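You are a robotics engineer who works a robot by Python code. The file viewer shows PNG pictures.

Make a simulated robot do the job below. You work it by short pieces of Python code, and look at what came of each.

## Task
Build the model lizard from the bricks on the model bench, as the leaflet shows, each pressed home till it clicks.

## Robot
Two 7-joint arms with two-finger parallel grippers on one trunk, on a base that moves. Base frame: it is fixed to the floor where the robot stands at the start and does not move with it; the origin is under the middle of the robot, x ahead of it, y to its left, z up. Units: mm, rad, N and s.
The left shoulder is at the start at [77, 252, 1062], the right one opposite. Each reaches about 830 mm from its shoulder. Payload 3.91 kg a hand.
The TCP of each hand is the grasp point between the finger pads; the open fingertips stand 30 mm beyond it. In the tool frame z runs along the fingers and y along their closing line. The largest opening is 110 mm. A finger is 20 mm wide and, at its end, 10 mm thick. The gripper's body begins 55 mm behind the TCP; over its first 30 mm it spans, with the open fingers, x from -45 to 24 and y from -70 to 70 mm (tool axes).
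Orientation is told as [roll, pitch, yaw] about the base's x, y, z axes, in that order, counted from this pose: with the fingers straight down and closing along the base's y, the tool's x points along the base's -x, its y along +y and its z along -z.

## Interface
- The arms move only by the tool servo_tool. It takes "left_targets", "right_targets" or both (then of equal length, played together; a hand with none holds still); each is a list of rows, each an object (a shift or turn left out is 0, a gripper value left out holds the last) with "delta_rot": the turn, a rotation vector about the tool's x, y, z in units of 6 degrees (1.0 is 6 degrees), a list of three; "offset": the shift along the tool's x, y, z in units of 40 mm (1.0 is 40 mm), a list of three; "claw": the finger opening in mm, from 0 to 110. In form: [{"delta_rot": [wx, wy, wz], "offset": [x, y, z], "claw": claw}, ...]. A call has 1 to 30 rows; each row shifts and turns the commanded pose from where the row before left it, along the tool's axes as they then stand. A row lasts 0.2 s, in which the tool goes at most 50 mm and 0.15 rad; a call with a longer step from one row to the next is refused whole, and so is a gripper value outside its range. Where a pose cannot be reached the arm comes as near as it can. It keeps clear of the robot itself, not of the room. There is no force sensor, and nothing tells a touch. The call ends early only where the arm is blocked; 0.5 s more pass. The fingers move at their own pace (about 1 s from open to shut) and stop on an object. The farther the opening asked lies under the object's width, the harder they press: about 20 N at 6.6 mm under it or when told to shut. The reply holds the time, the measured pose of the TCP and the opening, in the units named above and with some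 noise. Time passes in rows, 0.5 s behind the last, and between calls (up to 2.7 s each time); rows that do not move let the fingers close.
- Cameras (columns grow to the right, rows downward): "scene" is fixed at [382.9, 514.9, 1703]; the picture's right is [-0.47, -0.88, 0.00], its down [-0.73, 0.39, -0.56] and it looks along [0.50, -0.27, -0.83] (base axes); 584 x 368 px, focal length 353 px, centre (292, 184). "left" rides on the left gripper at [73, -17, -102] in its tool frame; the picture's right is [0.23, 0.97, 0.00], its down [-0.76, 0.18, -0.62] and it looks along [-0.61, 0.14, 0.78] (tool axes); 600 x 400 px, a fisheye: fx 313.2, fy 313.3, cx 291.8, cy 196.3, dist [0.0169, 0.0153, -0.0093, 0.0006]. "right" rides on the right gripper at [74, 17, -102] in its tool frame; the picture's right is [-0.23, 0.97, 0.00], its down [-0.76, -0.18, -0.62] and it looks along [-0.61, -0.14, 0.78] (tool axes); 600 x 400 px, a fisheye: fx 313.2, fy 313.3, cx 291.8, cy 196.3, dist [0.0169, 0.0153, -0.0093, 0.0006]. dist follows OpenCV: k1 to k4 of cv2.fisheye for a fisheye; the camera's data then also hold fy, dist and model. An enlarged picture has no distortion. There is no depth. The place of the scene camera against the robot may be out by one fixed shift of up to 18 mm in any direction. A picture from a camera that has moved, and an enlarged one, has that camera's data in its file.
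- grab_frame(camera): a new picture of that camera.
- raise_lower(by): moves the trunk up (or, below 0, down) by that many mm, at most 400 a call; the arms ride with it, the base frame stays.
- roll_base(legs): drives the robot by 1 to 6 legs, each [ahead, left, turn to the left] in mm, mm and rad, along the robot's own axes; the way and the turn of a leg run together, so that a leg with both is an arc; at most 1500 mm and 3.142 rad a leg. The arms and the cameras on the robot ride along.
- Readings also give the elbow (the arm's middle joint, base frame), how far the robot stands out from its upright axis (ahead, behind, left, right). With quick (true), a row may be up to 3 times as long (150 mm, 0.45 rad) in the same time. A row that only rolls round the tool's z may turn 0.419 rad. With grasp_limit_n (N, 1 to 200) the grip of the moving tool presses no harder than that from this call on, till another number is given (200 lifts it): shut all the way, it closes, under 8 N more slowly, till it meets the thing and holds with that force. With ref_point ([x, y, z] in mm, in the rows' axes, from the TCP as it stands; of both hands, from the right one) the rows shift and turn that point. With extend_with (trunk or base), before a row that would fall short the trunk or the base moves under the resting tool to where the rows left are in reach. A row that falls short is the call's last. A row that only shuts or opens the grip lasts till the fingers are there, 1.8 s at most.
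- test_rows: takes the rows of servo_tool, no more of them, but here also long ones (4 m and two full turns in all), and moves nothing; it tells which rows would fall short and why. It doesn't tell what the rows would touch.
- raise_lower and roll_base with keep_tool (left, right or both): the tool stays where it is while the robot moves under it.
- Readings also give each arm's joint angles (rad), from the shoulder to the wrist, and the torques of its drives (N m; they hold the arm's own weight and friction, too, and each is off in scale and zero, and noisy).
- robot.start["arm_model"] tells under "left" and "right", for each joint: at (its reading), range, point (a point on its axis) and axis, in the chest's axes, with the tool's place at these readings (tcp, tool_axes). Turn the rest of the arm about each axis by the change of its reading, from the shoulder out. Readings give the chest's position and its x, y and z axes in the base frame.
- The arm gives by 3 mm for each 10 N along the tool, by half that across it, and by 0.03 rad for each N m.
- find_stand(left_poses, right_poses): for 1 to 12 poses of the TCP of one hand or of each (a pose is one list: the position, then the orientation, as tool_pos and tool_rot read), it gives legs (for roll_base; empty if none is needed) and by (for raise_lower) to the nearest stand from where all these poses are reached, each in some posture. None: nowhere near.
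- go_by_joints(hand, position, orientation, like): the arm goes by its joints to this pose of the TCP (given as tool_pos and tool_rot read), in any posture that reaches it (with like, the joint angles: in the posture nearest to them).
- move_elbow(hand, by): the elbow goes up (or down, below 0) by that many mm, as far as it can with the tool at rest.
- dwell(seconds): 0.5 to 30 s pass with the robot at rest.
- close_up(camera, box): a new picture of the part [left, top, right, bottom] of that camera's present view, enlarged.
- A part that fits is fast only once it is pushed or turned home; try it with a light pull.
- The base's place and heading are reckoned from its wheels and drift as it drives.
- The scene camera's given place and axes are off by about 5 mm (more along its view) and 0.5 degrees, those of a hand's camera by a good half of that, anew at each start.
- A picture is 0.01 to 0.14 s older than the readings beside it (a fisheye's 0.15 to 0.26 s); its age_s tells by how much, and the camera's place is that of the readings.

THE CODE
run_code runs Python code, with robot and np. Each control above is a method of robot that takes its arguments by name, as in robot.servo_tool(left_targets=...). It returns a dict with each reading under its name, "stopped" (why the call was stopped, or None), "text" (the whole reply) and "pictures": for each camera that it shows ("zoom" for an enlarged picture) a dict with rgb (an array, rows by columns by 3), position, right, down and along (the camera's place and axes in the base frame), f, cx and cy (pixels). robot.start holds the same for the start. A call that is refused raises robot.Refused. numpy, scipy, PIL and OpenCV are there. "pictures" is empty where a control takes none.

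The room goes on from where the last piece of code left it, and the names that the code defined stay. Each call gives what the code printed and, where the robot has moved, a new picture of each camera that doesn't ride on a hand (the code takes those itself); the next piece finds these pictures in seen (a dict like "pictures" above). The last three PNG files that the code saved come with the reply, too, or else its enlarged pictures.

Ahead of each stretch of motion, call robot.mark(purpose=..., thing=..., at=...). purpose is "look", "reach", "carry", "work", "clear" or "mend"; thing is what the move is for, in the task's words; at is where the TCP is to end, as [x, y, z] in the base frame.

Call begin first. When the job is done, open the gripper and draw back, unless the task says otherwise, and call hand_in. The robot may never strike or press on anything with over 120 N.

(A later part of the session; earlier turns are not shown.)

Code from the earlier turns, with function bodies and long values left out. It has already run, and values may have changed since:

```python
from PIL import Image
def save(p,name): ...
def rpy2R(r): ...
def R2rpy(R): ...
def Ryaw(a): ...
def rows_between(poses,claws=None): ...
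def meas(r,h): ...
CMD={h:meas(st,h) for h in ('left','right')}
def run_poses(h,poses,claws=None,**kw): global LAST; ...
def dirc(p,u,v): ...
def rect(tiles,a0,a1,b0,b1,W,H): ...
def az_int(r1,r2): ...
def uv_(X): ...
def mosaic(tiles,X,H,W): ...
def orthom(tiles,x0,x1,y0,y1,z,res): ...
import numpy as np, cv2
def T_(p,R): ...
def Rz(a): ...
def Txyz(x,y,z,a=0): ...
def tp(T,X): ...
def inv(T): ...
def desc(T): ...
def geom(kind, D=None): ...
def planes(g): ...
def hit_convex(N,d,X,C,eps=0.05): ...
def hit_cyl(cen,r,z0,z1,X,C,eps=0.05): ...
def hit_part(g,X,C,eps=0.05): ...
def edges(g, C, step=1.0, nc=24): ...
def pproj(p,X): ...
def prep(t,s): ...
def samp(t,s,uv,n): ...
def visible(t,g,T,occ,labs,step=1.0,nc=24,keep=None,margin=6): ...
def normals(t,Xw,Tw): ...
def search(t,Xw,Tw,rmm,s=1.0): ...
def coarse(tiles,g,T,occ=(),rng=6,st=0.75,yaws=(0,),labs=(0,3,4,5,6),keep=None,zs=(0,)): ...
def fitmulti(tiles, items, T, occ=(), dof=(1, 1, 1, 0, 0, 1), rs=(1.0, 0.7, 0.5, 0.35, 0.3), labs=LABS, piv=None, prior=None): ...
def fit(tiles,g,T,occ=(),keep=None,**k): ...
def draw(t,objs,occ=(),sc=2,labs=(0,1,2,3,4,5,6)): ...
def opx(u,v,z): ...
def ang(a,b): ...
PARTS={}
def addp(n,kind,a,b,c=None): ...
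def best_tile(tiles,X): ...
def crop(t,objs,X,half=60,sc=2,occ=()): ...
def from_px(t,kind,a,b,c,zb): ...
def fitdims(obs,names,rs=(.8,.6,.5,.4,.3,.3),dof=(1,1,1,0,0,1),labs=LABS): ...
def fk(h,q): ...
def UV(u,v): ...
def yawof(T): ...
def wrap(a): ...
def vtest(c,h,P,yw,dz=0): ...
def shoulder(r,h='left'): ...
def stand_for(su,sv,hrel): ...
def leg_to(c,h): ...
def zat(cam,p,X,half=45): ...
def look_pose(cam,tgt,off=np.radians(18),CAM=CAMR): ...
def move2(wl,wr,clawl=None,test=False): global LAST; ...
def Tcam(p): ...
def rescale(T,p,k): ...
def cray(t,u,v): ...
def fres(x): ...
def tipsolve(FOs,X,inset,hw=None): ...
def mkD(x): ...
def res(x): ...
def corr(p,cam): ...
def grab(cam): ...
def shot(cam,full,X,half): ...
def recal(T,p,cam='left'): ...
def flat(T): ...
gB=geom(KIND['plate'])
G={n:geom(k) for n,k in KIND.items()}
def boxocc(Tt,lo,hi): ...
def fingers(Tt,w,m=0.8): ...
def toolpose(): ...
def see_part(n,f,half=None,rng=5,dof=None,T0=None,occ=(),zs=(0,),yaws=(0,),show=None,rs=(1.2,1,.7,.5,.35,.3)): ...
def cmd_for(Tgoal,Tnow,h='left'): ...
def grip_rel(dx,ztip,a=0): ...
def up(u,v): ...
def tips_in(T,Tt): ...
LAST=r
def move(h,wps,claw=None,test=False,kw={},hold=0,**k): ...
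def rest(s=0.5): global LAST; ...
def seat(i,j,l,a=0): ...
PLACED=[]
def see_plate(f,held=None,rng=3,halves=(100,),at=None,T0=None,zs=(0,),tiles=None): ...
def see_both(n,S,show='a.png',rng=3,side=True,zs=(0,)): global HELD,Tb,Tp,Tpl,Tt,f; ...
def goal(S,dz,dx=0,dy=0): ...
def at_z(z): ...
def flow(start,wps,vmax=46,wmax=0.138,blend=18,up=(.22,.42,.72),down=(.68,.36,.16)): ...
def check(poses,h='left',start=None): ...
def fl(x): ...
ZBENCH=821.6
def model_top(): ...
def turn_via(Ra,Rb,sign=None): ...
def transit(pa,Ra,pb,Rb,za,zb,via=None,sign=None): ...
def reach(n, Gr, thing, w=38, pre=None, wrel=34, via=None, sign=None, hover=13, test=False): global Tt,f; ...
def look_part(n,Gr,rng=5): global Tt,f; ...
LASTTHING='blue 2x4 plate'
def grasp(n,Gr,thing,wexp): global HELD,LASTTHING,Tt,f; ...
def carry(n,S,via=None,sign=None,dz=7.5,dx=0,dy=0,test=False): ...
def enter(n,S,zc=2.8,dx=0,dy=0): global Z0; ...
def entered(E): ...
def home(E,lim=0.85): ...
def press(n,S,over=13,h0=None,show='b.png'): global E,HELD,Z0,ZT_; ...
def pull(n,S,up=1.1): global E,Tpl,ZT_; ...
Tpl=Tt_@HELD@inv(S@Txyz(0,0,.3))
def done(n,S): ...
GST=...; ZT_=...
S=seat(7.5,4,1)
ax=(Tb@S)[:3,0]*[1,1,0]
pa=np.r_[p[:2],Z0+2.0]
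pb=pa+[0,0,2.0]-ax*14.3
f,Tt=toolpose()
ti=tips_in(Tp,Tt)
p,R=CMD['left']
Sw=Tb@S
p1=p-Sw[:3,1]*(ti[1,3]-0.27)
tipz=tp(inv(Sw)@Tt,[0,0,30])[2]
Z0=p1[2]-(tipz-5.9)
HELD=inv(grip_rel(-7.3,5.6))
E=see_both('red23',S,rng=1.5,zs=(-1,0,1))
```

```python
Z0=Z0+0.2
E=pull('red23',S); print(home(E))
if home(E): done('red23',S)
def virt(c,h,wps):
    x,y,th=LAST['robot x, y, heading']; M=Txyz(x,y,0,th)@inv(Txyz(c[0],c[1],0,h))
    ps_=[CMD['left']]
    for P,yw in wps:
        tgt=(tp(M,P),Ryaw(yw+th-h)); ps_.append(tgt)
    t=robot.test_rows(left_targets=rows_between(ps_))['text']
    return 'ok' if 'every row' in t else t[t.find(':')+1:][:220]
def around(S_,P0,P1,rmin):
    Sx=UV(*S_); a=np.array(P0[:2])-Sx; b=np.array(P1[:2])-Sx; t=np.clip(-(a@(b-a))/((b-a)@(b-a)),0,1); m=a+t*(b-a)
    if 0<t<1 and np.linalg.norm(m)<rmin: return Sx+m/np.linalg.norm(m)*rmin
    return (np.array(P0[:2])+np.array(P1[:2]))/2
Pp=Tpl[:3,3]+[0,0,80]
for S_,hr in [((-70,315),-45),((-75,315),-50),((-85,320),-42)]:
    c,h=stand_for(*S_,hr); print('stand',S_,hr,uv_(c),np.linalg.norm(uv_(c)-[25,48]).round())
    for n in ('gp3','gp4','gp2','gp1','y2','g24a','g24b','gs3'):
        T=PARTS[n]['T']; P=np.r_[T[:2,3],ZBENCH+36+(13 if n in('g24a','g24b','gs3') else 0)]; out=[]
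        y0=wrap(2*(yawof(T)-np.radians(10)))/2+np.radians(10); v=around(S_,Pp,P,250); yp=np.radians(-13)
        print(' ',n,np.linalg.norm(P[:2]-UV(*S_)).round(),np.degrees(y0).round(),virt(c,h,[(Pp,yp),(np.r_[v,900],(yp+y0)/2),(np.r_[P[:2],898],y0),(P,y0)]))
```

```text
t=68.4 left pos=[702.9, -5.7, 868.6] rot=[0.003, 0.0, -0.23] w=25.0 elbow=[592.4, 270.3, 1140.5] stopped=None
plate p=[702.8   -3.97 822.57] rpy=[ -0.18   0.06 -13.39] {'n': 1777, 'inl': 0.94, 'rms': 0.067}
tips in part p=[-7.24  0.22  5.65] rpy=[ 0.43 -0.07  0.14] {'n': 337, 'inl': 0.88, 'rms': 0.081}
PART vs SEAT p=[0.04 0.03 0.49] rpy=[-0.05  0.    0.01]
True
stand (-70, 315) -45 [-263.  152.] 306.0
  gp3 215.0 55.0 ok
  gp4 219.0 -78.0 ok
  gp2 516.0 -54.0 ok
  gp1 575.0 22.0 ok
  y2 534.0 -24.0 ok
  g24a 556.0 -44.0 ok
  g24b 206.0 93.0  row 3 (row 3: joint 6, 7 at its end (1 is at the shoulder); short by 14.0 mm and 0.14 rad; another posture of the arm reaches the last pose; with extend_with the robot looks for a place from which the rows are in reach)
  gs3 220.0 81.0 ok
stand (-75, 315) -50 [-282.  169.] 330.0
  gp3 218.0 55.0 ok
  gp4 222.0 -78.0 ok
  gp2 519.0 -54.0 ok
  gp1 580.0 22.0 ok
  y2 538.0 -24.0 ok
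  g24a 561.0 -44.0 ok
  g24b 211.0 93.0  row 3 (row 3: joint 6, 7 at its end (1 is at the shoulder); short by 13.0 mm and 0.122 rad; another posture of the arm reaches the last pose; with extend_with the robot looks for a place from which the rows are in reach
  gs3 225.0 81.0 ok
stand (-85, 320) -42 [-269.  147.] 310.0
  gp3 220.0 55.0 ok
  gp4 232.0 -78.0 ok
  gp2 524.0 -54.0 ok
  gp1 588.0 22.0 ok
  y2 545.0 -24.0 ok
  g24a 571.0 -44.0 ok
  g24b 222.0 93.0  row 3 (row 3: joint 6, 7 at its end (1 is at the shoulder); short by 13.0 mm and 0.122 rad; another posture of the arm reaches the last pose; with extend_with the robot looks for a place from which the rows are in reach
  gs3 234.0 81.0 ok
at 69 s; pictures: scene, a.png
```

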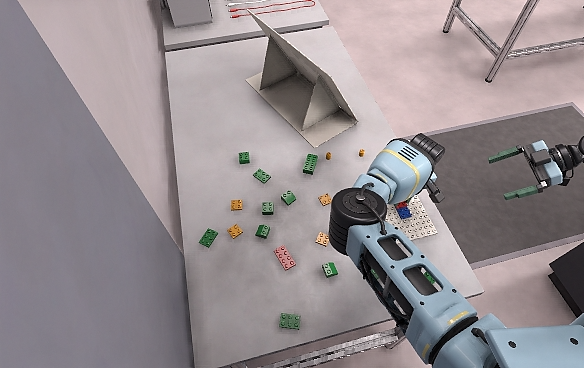

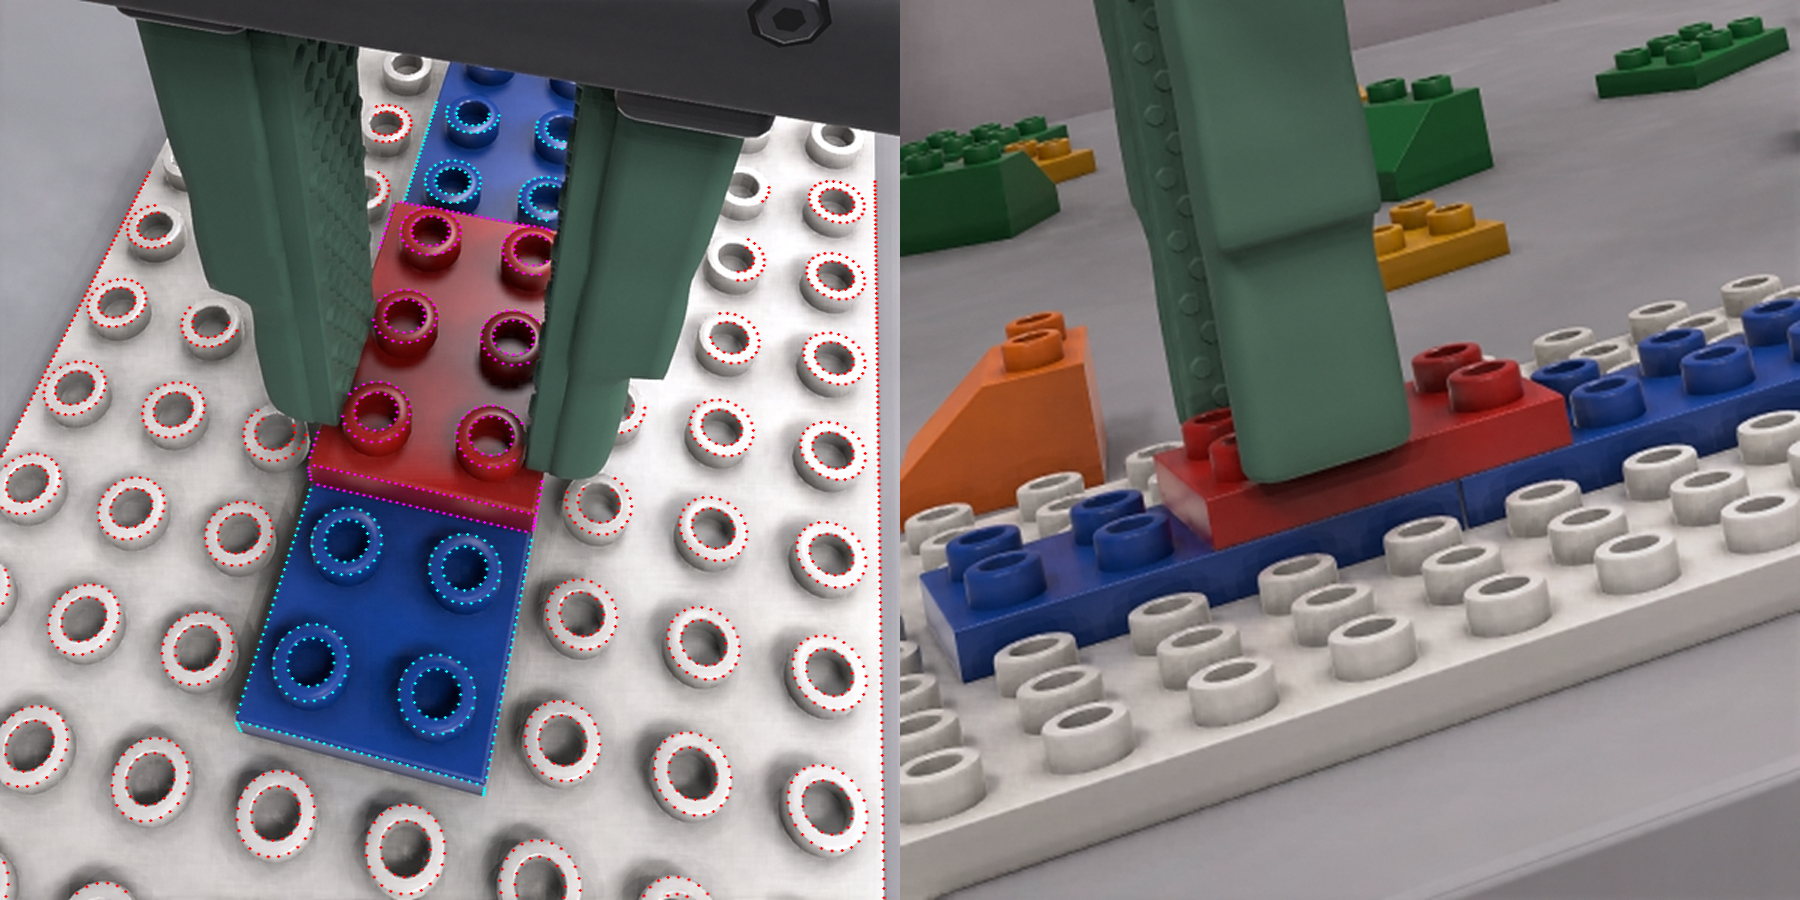

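```python
ok=reach('y4',GST,'first yellow 2x2 plate',pre=ZT_-0.2)
S=seat(5,7,0)
if ok and grasp('y4',GST,'first yellow 2x2 plate',24.8):
    E=carry('y4',S,dz=8.5)
    if np.hypot(E[0,3],E[1,3])<4 and E[2,3]>5: E=enter('y4',S); print(entered(E))
```

```text
t=69.7 left pos=[700.9, -7.0, 869.3] rot=[0.0, -0.004, -0.232] w=33.8 elbow=[592.4, 270.3, 1140.5] stopped=None
t=72.9 left pos=[712.3, 242.5, 871.3] rot=[-0.004, 0.0, -0.907] w=37.8 elbow=[545.4, 475.2, 1177.7] stopped=None
elbow uv [ 17. 542.] q [1.421, 1.117, -1.641, 1.672, 1.367, -1.197, 0.136]
y4 p=[712.97 244.31 821.16] rpy=[  0.     0.   -51.99] {'n': 364, 'inl': 0.95, 'rms': 0.09} moved [ 1.4  0.7 -0.4]
tips in part p=[-0.2  -1.16 19.86] rpy=[-0.14  0.05 -0.  ]
t=74.7 left pos=[712.0, 243.4, 857.6] rot=[0.003, 0.004, -0.908] w=24.7 elbow=[546.3, 470.0, 1176.0] stopped=None
tips in part p=[-0.44  0.27  6.59] rpy=[ 0.4   0.28 -0.08] {'n': 257, 'inl': 0.94, 'rms': 0.081}
t=77.1 left pos=[682.8, 49.8, 872.6] rot=[-0.001, -0.002, -0.234] w=24.7 elbow=[594.1, 333.6, 1148.1] stopped=None
q [1.447, 0.653, -1.625, 1.529, 1.309, -1.309, 1.131]
plate p=[700.82  -6.82 822.83] rpy=[ -0.15   0.03 -13.41] {'n': 1147, 'inl': 0.88, 'rms': 0.077}
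tips in part p=[-0.28  0.22  6.37] rpy=[ 0.37  0.64 -0.05] {'n': 259, 'inl': 0.92, 'rms': 0.078}
PART vs SEAT p=[1.56 3.08 8.44] rpy=[-0.09 -0.79  0.05]
t=78.6 left pos=[681.2, 47.0, 867.2] rot=[0.003, 0.014, -0.234] w=24.7 elbow=[593.3, 326.3, 1147.4] stopped=None
plate p=[701.03  -6.96 822.37] rpy=[ -0.18   0.05 -13.37] {'n': 1165, 'inl': 0.89, 'rms': 0.078}
tips in part p=[-0.25  0.23  6.3 ] rpy=[ 0.35  0.68 -0.02] {'n': 257, 'inl': 0.92, 'rms': 0.079}
PART vs SEAT p=[0.18 0.07 3.3 ] rpy=[0.19 0.13 0.01]
True
at 79 s; pictures: scene, b.png, a.png
```

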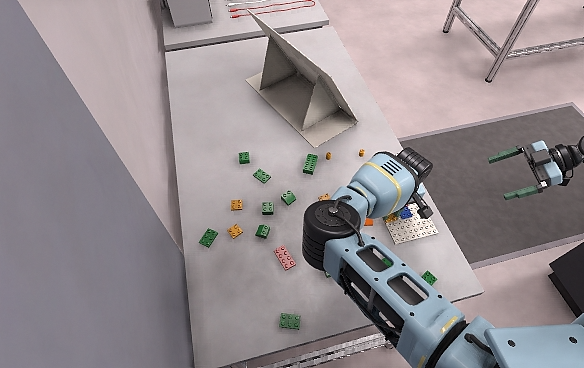

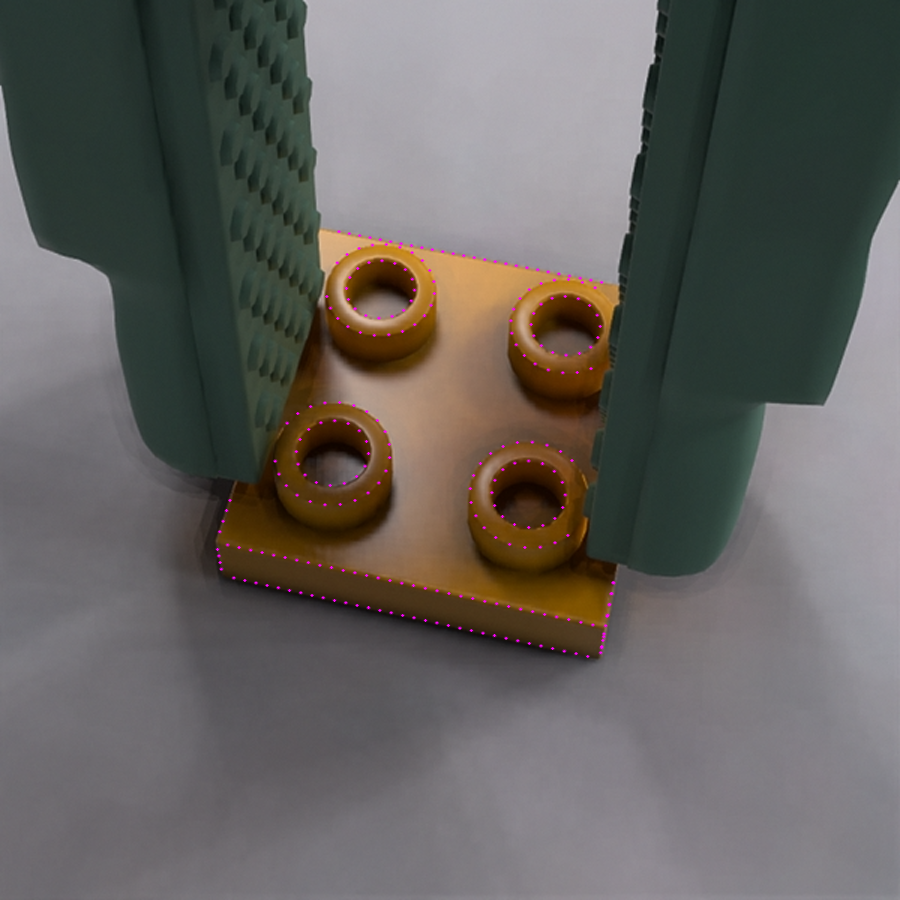

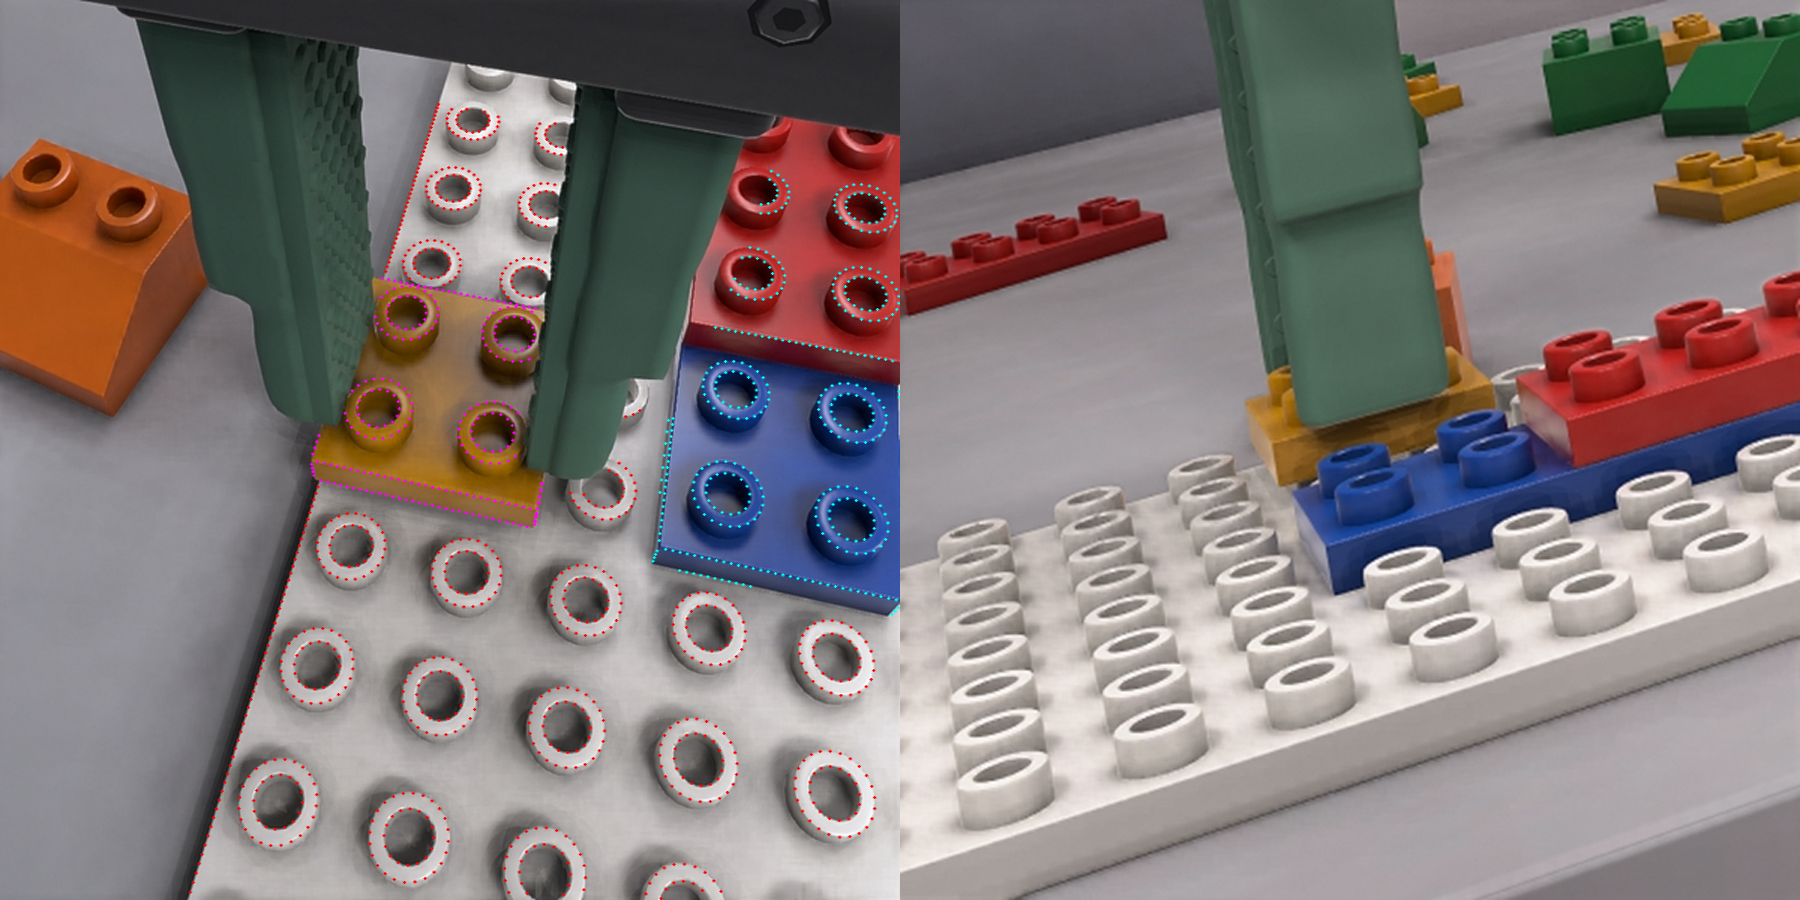

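```python
E=press('y4',S,over=10)
if home(E):
    E=pull('y4',S)
    if home(E):
        done('y4',S); ok=reach('y1',GST,'second yellow 2x2 plate',pre=ZT_-0.2)
```

```text
t=80.2 left pos=[680.8, 47.1, 863.9] rot=[0.006, 0.013, -0.232] w=25.0 elbow=[593.3, 324.2, 1142.0] stopped=None
plate p=[700.45  -6.52 822.24] rpy=[ -0.3    0.06 -13.34] {'n': 1114, 'inl': 0.88, 'rms': 0.074}
tips in part p=[0.09 0.28 5.08] rpy=[0.58 0.81 0.18] {'n': 261, 'inl': 0.93, 'rms': 0.073}
PART vs SEAT p=[-0.08 -0.03  0.44] rpy=[ 0.02 -0.09 -0.06]
torques [11.13, 1.28, 3.79, -0.64, -0.47, 1.22, 0.12]
t=81.6 left pos=[680.3, 47.1, 863.7] rot=[0.005, 0.015, -0.233] w=24.8 elbow=[593.2, 326.2, 1144.9] stopped=None
plate p=[700.78  -5.79 822.49] rpy=[ -0.21   0.26 -13.43] {'n': 1114, 'inl': 0.89, 'rms': 0.075}
tips in part p=[0.1  0.27 5.03] rpy=[0.4  0.83 0.07] {'n': 261, 'inl': 0.94, 'rms': 0.073}
PART vs SEAT p=[-0.08  0.03  0.49] rpy=[ 0.18 -0.1   0.03]
t=83.1 left pos=[680.7, 47.0, 863.5] rot=[0.005, 0.012, -0.235] w=33.5 elbow=[593.9, 325.3, 1142.7] stopped=None
t=85.2 left pos=[818.3, 171.5, 871.1] rot=[0.003, 0.002, -0.046] w=37.9 elbow=[587.1, 357.1, 1156.5] stopped=None
elbow uv [ 85. 437.] q [1.445, 0.73, -1.559, 1.052, 1.456, -1.271, 0.74]
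y1 p=[817.26 172.01 822.95] rpy=[ 0.    0.   -2.33] {'n': 364, 'inl': 0.95, 'rms': 0.058} moved [0.3 0.3 1.3]
tips in part p=[-0.26  0.   18.84] rpy=[ 0.11  0.22 -0.27]
at 86 s; pictures: scene, b.png, a.png
```

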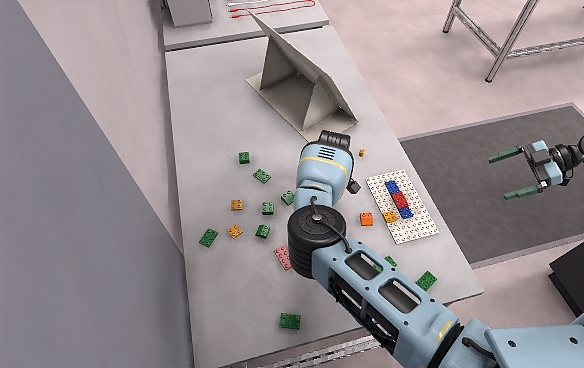

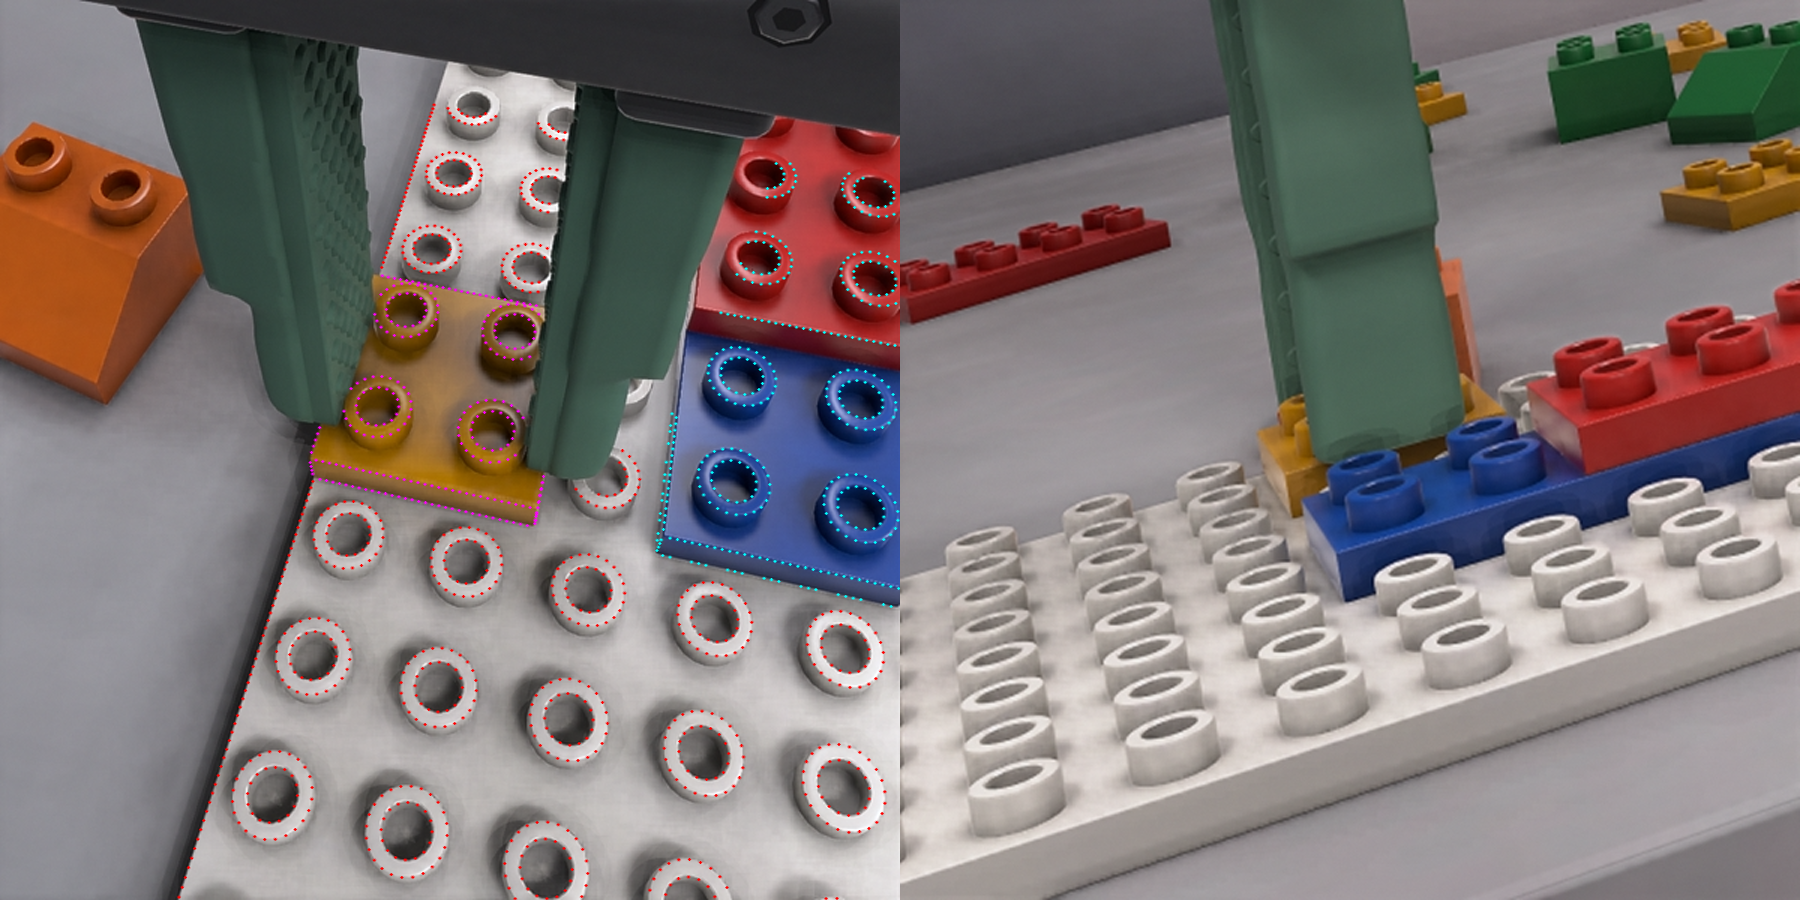

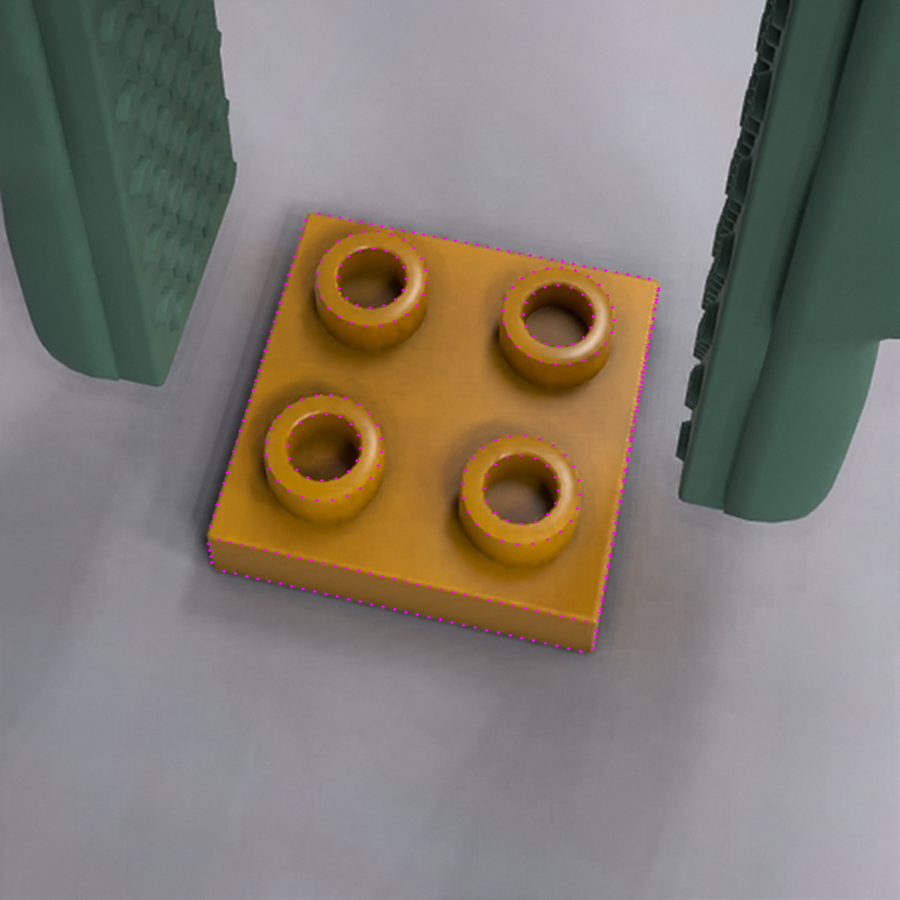

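```python
def base_T(r=None):
    x,y,th=(r or LAST)['robot x, y, heading']; return Txyz(x,y,0,th)
def roll_to(c,h,**kw):
    global LAST
    B0=base_T(); offs={hh:CMD[hh][0]-meas(LAST,hh)[0] for hh in CMD}
    r=robot.roll_base(legs=[leg_to(c,h)],**kw); LAST=r; print(r['text']); rest(); print('shoulder',uv_(shoulder(LAST)),'centre',uv_(LAST['robot x, y, heading']))
    M=base_T()@inv(B0)
    for hh in CMD:
        pm,Rm=meas(LAST,hh); print(hh,'rode',tp(M,CMD[hh][0]).round(1),'meas',pm); CMD[hh]=(pm,Rm)
S=seat(10,1,0)
if grasp('y1',GST,'second yellow 2x2 plate',24.8):
    c,h=stand_for(-75,315,-47); M=Txyz(c[0],c[1],0,h)@inv(base_T())
    Tg=inv(M)@Tpl@S@Txyz(0,0,58)@inv(HELD); p,R=cmd_for(Tg,Tt); p0,Ra=CMD['left']; R=Ryaw(R2rpy(R)[2])
    path=flow(CMD['left'],[(p0+[0,0,35],Ra),(p,R)]); check(path)
    robot.mark(purpose='carry',thing=LASTTHING,at=fl((Tpl@S@inv(HELD))[:3,3]))
    run_poses('left',path); roll_to(c,h)
    f,Tt=toolpose(); save(f,'l.png')
```

```text
t=87.0 left pos=[817.8, 171.8, 859.2] rot=[-0.003, -0.006, -0.035] w=25.0 elbow=[591.5, 354.6, 1148.8] stopped=None
tips in part p=[0.1  0.33 7.3 ] rpy=[ 0.18 -0.2   0.26] {'n': 266, 'inl': 0.93, 'rms': 0.072}
t=89.1 left pos=[745.7, 193.9, 922.6] rot=[-0.005, 0.004, 0.384] w=25.0 elbow=[566.7, 439.0, 1183.2] stopped=None
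time: 91.2
left_tool_pos: [732.1, -63.8, 922.0]
left_tool_rot: [-0.002, 0.002, -0.23]
left_gripper_width: 25.0
left_joint angles: [1.496, 0.998, -1.55, 1.571, 1.417, -1.346, 1.417]
left_joint torques: [15.55, 3.35, 8.25, 0.38, -0.1, 0.19, 0.09]
left_elbow: [727.3, 235.7, 1183.3]
right_tool_pos: [351.7, -348.0, 931.6]
right_tool_rot: [-0.001, -0.989, 0.494]
right_gripper_width: 110.1
right_joint angles: [0.944, 0.367, -0.606, 1.206, 1.567, -1.314, -1.239]
right_joint torques: [12.5, 1.05, 4.45, 3.89, 1.01, 0.19, 0.02]
right_elbow: [-18.0, -215.0, 1024.7]
trunk travel left (down, up): [-494.0, 21.0]
robot x, y, heading: [172.6, 176.1, -1.06]
stands out: [616.0, 280.0, 582.0, 433.0]
chest position: [170.6, 174.6, 1245.2]
chest axes: [[0.4773, -0.8531, -0.2109], [0.8728, 0.4881, 0.0005], [0.1025, -0.1844, 0.9775]]
shoulder [-78. 319.] centre [-274.  163.]
left rode [736.6 -58.3 922.2] meas [732.4 -63.3 921.7]
right rode [ 356.5 -344.5  931.1] meas [ 352.  -347.6  931.8]
at 92 s; pictures: scene, b.png, l.png
```

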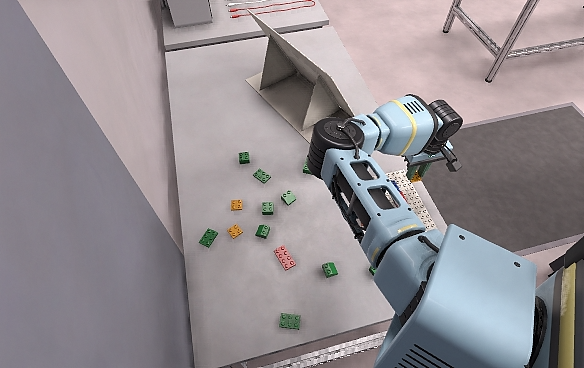

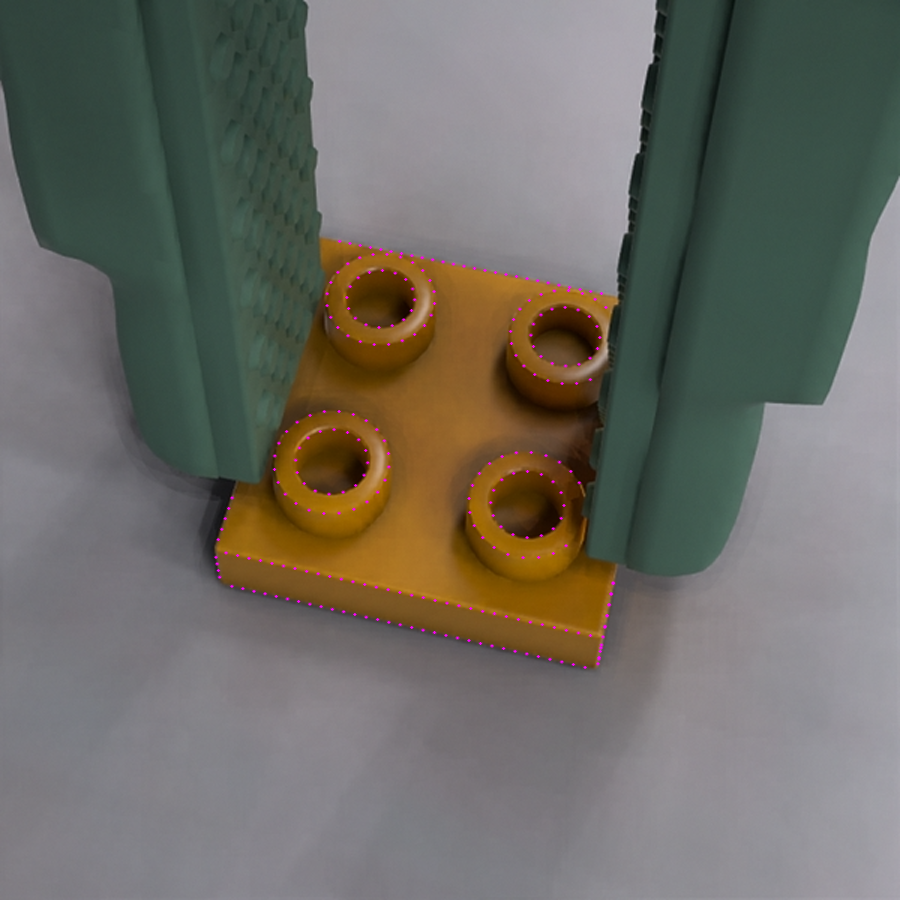

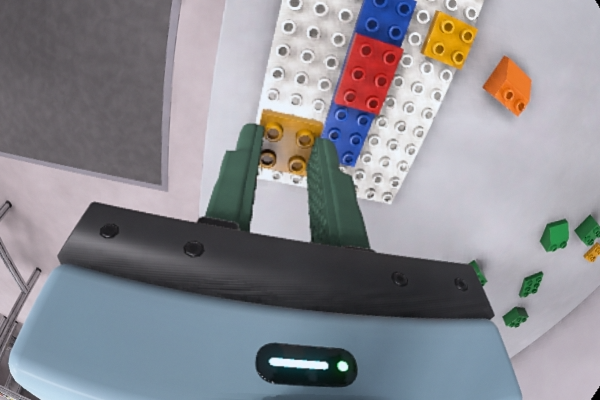

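```python
def relocalize(n_held,refs,rng=7.5):
    global Tpl,f,Tt,HELD
    f,Tt=toolpose(); old=flat(Tpl); old[2,3]=ZBENCH; held=None
    if n_held:
        Tp_,q,_=see_part(n_held,f,T0=Tt@HELD,rng=1.8,dof=(1,)*6); HELD=inv(Tt)@Tp_; held=(n_held,Tp_); print('held',desc(tips_in(Tp_,Tt)),q)
    T,q,ts=see_plate(f,held,rng=rng,halves=(120,),at=old[:3,3]+[20,0,10],T0=old,zs=(-1.5,0,1.5)); print('plate',desc(T),q,'shift',(T[:3,3]-old[:3,3]).round(1))
    oc=fingers(Tt,LAST['left_gripper_width'])
    Image.fromarray(draw(ts[0],[(gB,T,(255,0,0))]+[(G[m],T@Sm,(0,255,255)) for m,Sm in PLACED],oc,sc=1.8)[::-1,::-1]).save('a.png')
    new=flat(T); new[2,3]=ZBENCH; D=new@inv(old)
    for m in refs:
        T0=D@PARTS[m]['T']; T0[2,3]=ZBENCH; T1,q,_=see_part(m,f,T0=T0,rng=7,zs=(-2,0,2)); print(m,q,(T1[:3,3]-T0[:3,3]).round(1),np.degrees(yawof(T1)-yawof(T0)).round(2))
    return new,D
new,D=relocalize('y1',['os','gs1','gp1','g22b'])
```

```text
held p=[0.06 0.26 7.35] rpy=[0.07 0.14 0.22] {'n': 264, 'inl': 0.94, 'rms': 0.082}
plate p=[700.44  -8.88 821.44] rpy=[ -0.05   0.05 -13.22] {'n': 3470, 'inl': 0.88, 'rms': 0.085} shift [-0.3 -3.1 -0.2]
os {'n': 334, 'inl': 0.95, 'rms': 0.075} [ 2.9  3.7 -0.9] -0.25
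gs1 {'n': 317, 'inl': 0.85, 'rms': 0.07} [ 4.3  3.3 -1.6] -0.44
gp1 {'n': 318, 'inl': 0.92, 'rms': 0.085} [ 4.6  2.4 -1.4] -0.37
Traceback (most recent call last):
  File "code60", line 14, in <module>
    new,D=relocalize('y1',['os','gs1','gp1','g22b'])
          ~~~~~~~~~~^^^^^^^^^^^^^^^^^^^^^^^^^^^^^^^^
  File "code60", line 12, in relocalize
    T0=D@PARTS[m]['T']; T0[2,3]=ZBENCH; T1,q,_=see_part(m,f,T0=T0,rng=7,zs=(-2,0,2)); print(m,q,(T1[:3,3]-T0[:3,3]).round(1),np.degrees(yawof(T1)-yawof(T0)).round(2))
                                               ~~~~~~~~^^^^^^^^^^^^^^^^^^^^^^^^^^^^^
  File "code30", line 21, in see_part
    T,q=fit([t],g,T,oc,dof=dof,rs=rs)
        ~~~^^^^^^^^^^^^^^^^^^^^^^^^^^
ValueError: need at least one array to concatenate
at 92 s; pictures: a.png
```

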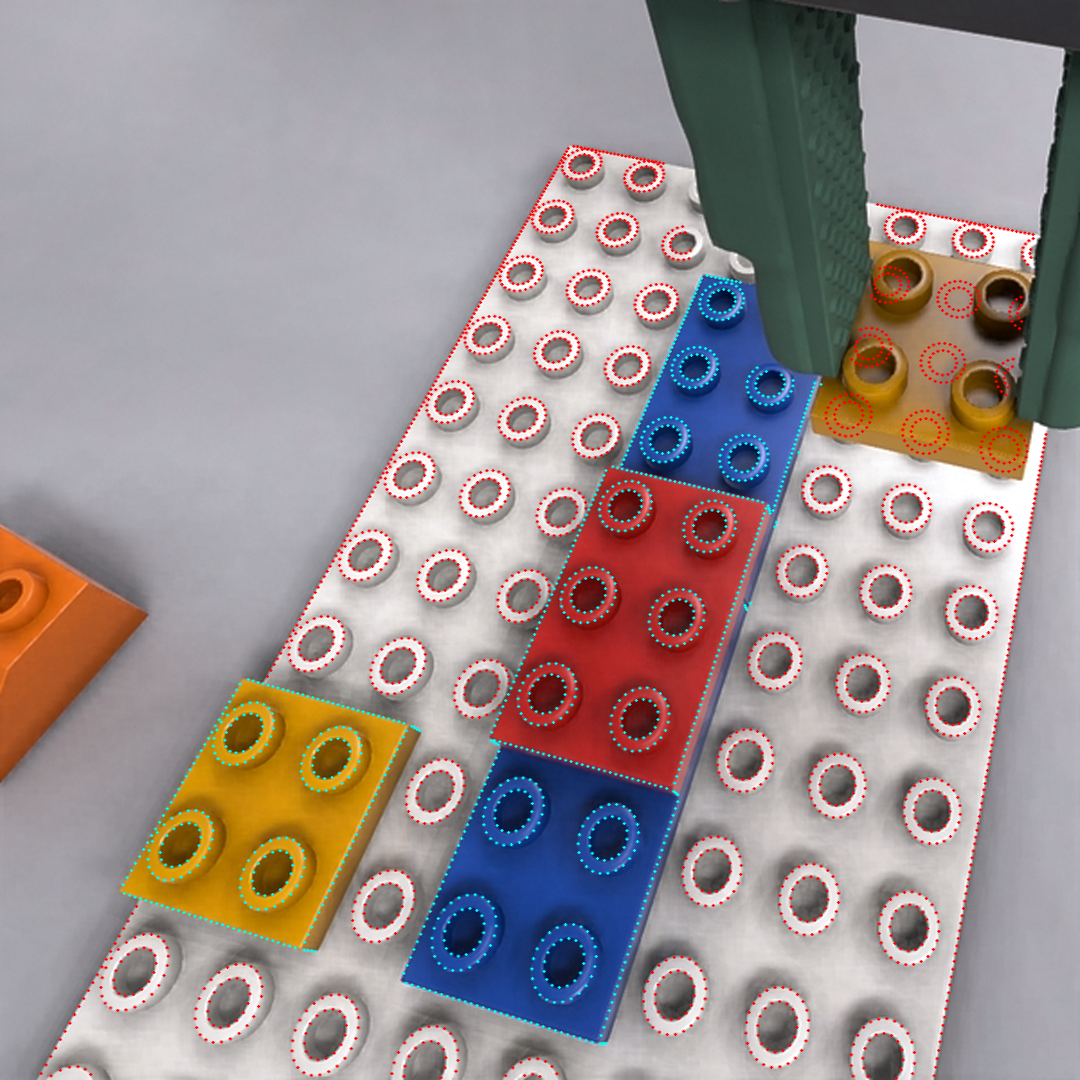

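```python
Tpl=Txyz(700.44,-8.88,ZBENCH,np.radians(-13.22))
for n in PARTS: PARTS[n]['T'][:2,3]+=[2.7,0.6]
def lower(n,S,dz=8.5,dx=0,dy=0):
    Tg=Tpl@S@Txyz(dx,dy,dz)@inv(HELD); pb,Rb=cmd_for(Tg,Tt)
    path=flow(CMD['left'],[(pb+[0,0,15],Rb),(pb,Rb)],blend=8); check(path)
    robot.mark(purpose='carry',thing=LASTTHING,at=fl(pb)); run_poses('left',path); rest(); return see_both(n,S,rng=4.5)
E=lower('y1',S)
if np.hypot(E[0,3],E[1,3])<4 and E[2,3]>5: E=enter('y1',S); print(entered(E))
```

```text
t=93.0 left pos=[735.6, -66.1, 875.0] rot=[-0.005, 0.003, -0.224] w=25.0 elbow=[720.5, 224.6, 1162.7] stopped=None
plate p=[699.87  -8.13 822.46] rpy=[ -0.09   0.07 -13.22] {'n': 1362, 'inl': 0.89, 'rms': 0.08}
tips in part p=[0.12 0.24 7.25] rpy=[0.02 0.03 0.12] {'n': 262, 'inl': 0.92, 'rms': 0.083}
PART vs SEAT p=[-0.34 -0.02  9.48] rpy=[-0.06  0.13  0.26]
t=94.4 left pos=[736.4, -67.6, 867.3] rot=[0.005, 0.001, -0.231] w=25.0 elbow=[719.2, 222.9, 1158.5] stopped=None
plate p=[699.59  -8.92 822.2 ] rpy=[ -0.2    0.07 -13.3 ] {'n': 1319, 'inl': 0.9, 'rms': 0.077}
tips in part p=[0.04 0.24 7.35] rpy=[ 0.06 -0.03  0.03] {'n': 262, 'inl': 0.95, 'rms': 0.087}
PART vs SEAT p=[0.11 0.04 3.65] rpy=[ 0.39  0.04 -0.04]
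True
at 95 s; pictures: scene, a.png
```

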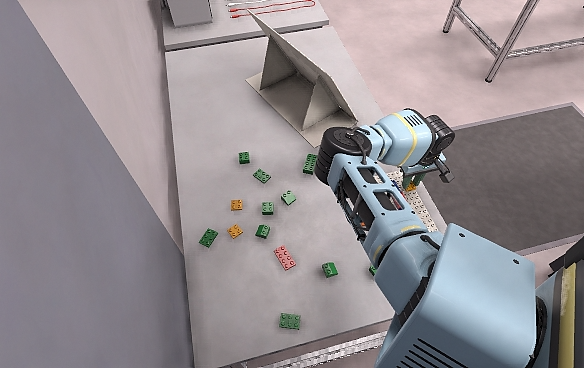

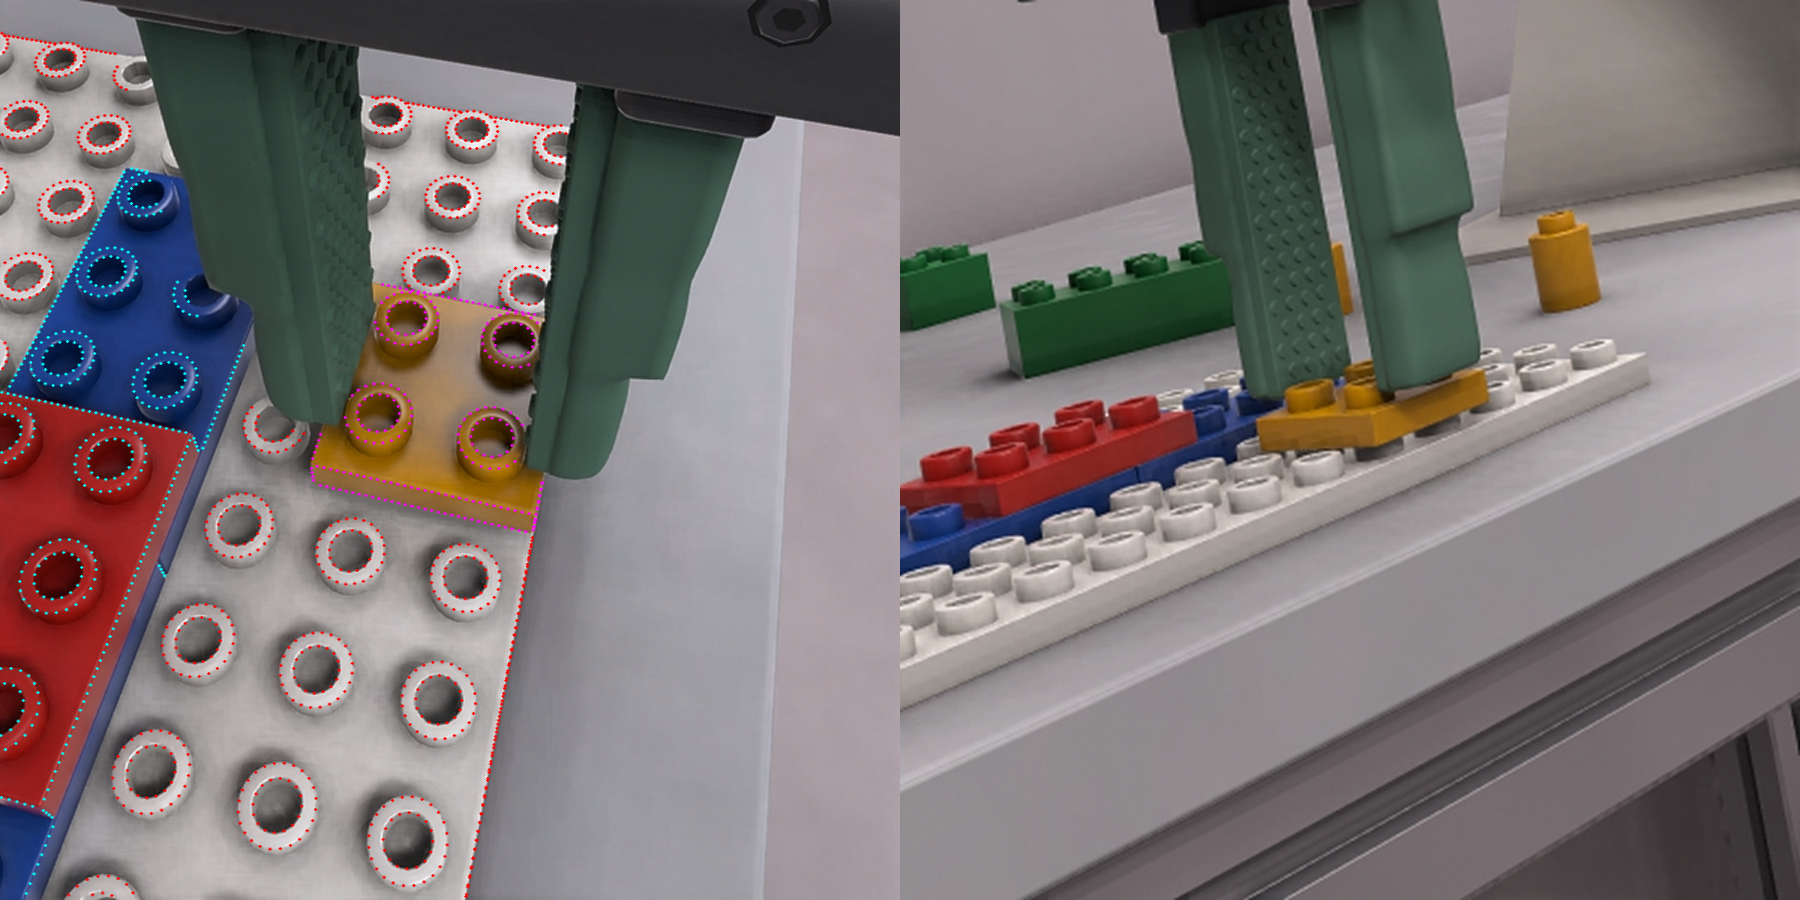

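```python
def reach(n,Gr,thing,w=38,wrel=34,via=None,sign=None,hover=13,test=False,release=True):
    global f,Tt
    start=CMD['left']
    T=PARTS[n]['T'].copy(); T[2,3]=ZBENCH; Tg=T@Gr; pb=Tg[:3,3]+[0,0,hover]; Rb=Tg[:3,:3]
    za=max(model_top()+30+20,start[0][2]+28,ZBENCH+24+30+22); zb=max(ZBENCH+24+30+22,pb[2]+18)
    path=flow(start,transit(start[0],start[1],pb,Rb,za,zb,via,sign)); check(path)
    if test: print('ok',len(path)); return
    if release:
        robot.mark(purpose='clear',thing=LASTTHING,at=fl(start[0])); run_poses('left',[start],[wrel])
    robot.mark(purpose='reach',thing=thing,at=fl(Tg[:3,3]))
    r=run_poses('left',path,[None]*3+[w]*(len(path)-3)); print('elbow uv',uv_(r['left_elbow']),'q',r['left_joint angles']); rest()
    return look_part(n,Gr,rng=6)
def finish(n,S,over=10,up=1.7):
    global E
    E=press(n,S,over=over)
    if not home(E): return False
    E=pull(n,S,up)
    if home(E): done(n,S); return True
    return False
def seat_on(n,S,**k):
    global E
    E=carry(n,S,**{'dz':8.5,**k})
    if np.hypot(E[0,3]-k.get('dx',0),E[1,3]-k.get('dy',0))<5 and E[2,3]>5: E=enter(n,S); print('entered',entered(E)); return entered(E)
    return False
if finish('y1',S,over=10.5): ok=reach('y3',GST,'third yellow 2x2 plate')
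```

```text
t=96.0 left pos=[736.4, -67.7, 862.7] rot=[0.006, -0.002, -0.23] w=25.1 elbow=[716.8, 219.7, 1156.8] stopped=None
plate p=[700.97  -9.44 822.44] rpy=[ -0.19   0.12 -13.3 ] {'n': 1191, 'inl': 0.91, 'rms': 0.075}
tips in part p=[0.33 0.29 5.34] rpy=[ 0.73 -0.04  0.13] {'n': 259, 'inl': 0.95, 'rms': 0.08}
PART vs SEAT p=[-0.13 -0.05  0.61] rpy=[-0.31 -0.1  -0.11]
torques [10.0, 1.54, 4.24, 0.31, -0.07, 1.26, 0.12]
t=97.3 left pos=[736.7, -68.0, 862.8] rot=[0.004, -0.002, -0.232] w=24.6 elbow=[718.5, 223.9, 1160.2] stopped=None
plate p=[699.6   -9.49 822.53] rpy=[ -0.32   0.12 -13.42] {'n': 1190, 'inl': 0.9, 'rms': 0.074}
tips in part p=[0.35 0.3  5.26] rpy=[ 0.63 -0.04  0.08] {'n': 259, 'inl': 0.94, 'rms': 0.077}
PART vs SEAT p=[-0.14 -0.01  0.68] rpy=[-0.18 -0.05 -0.05]
t=98.3 left pos=[736.3, -66.7, 864.0] rot=[0.002, -0.002, -0.232] w=33.8 elbow=[718.0, 220.0, 1156.9] stopped=None
t=101.9 left pos=[853.8, 444.2, 870.9] rot=[-0.003, 0.002, 0.179] w=37.8 elbow=[637.9, 515.2, 1272.2] stopped=None
elbow uv [ 97. 603.] q [1.346, 1.936, -1.972, 1.477, 1.888, -0.794, 0.616]
y3 p=[850.44 444.64 821.75] rpy=[ 0.    0.   10.66] {'n': 334, 'inl': 0.97, 'rms': 0.056} moved [-1.1 -1.   0.1]
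tips in part p=[ 3.19  0.68 19.12] rpy=[-0.14  0.25 -0.28]
at 102 s; pictures: scene, b.png, a.png
```

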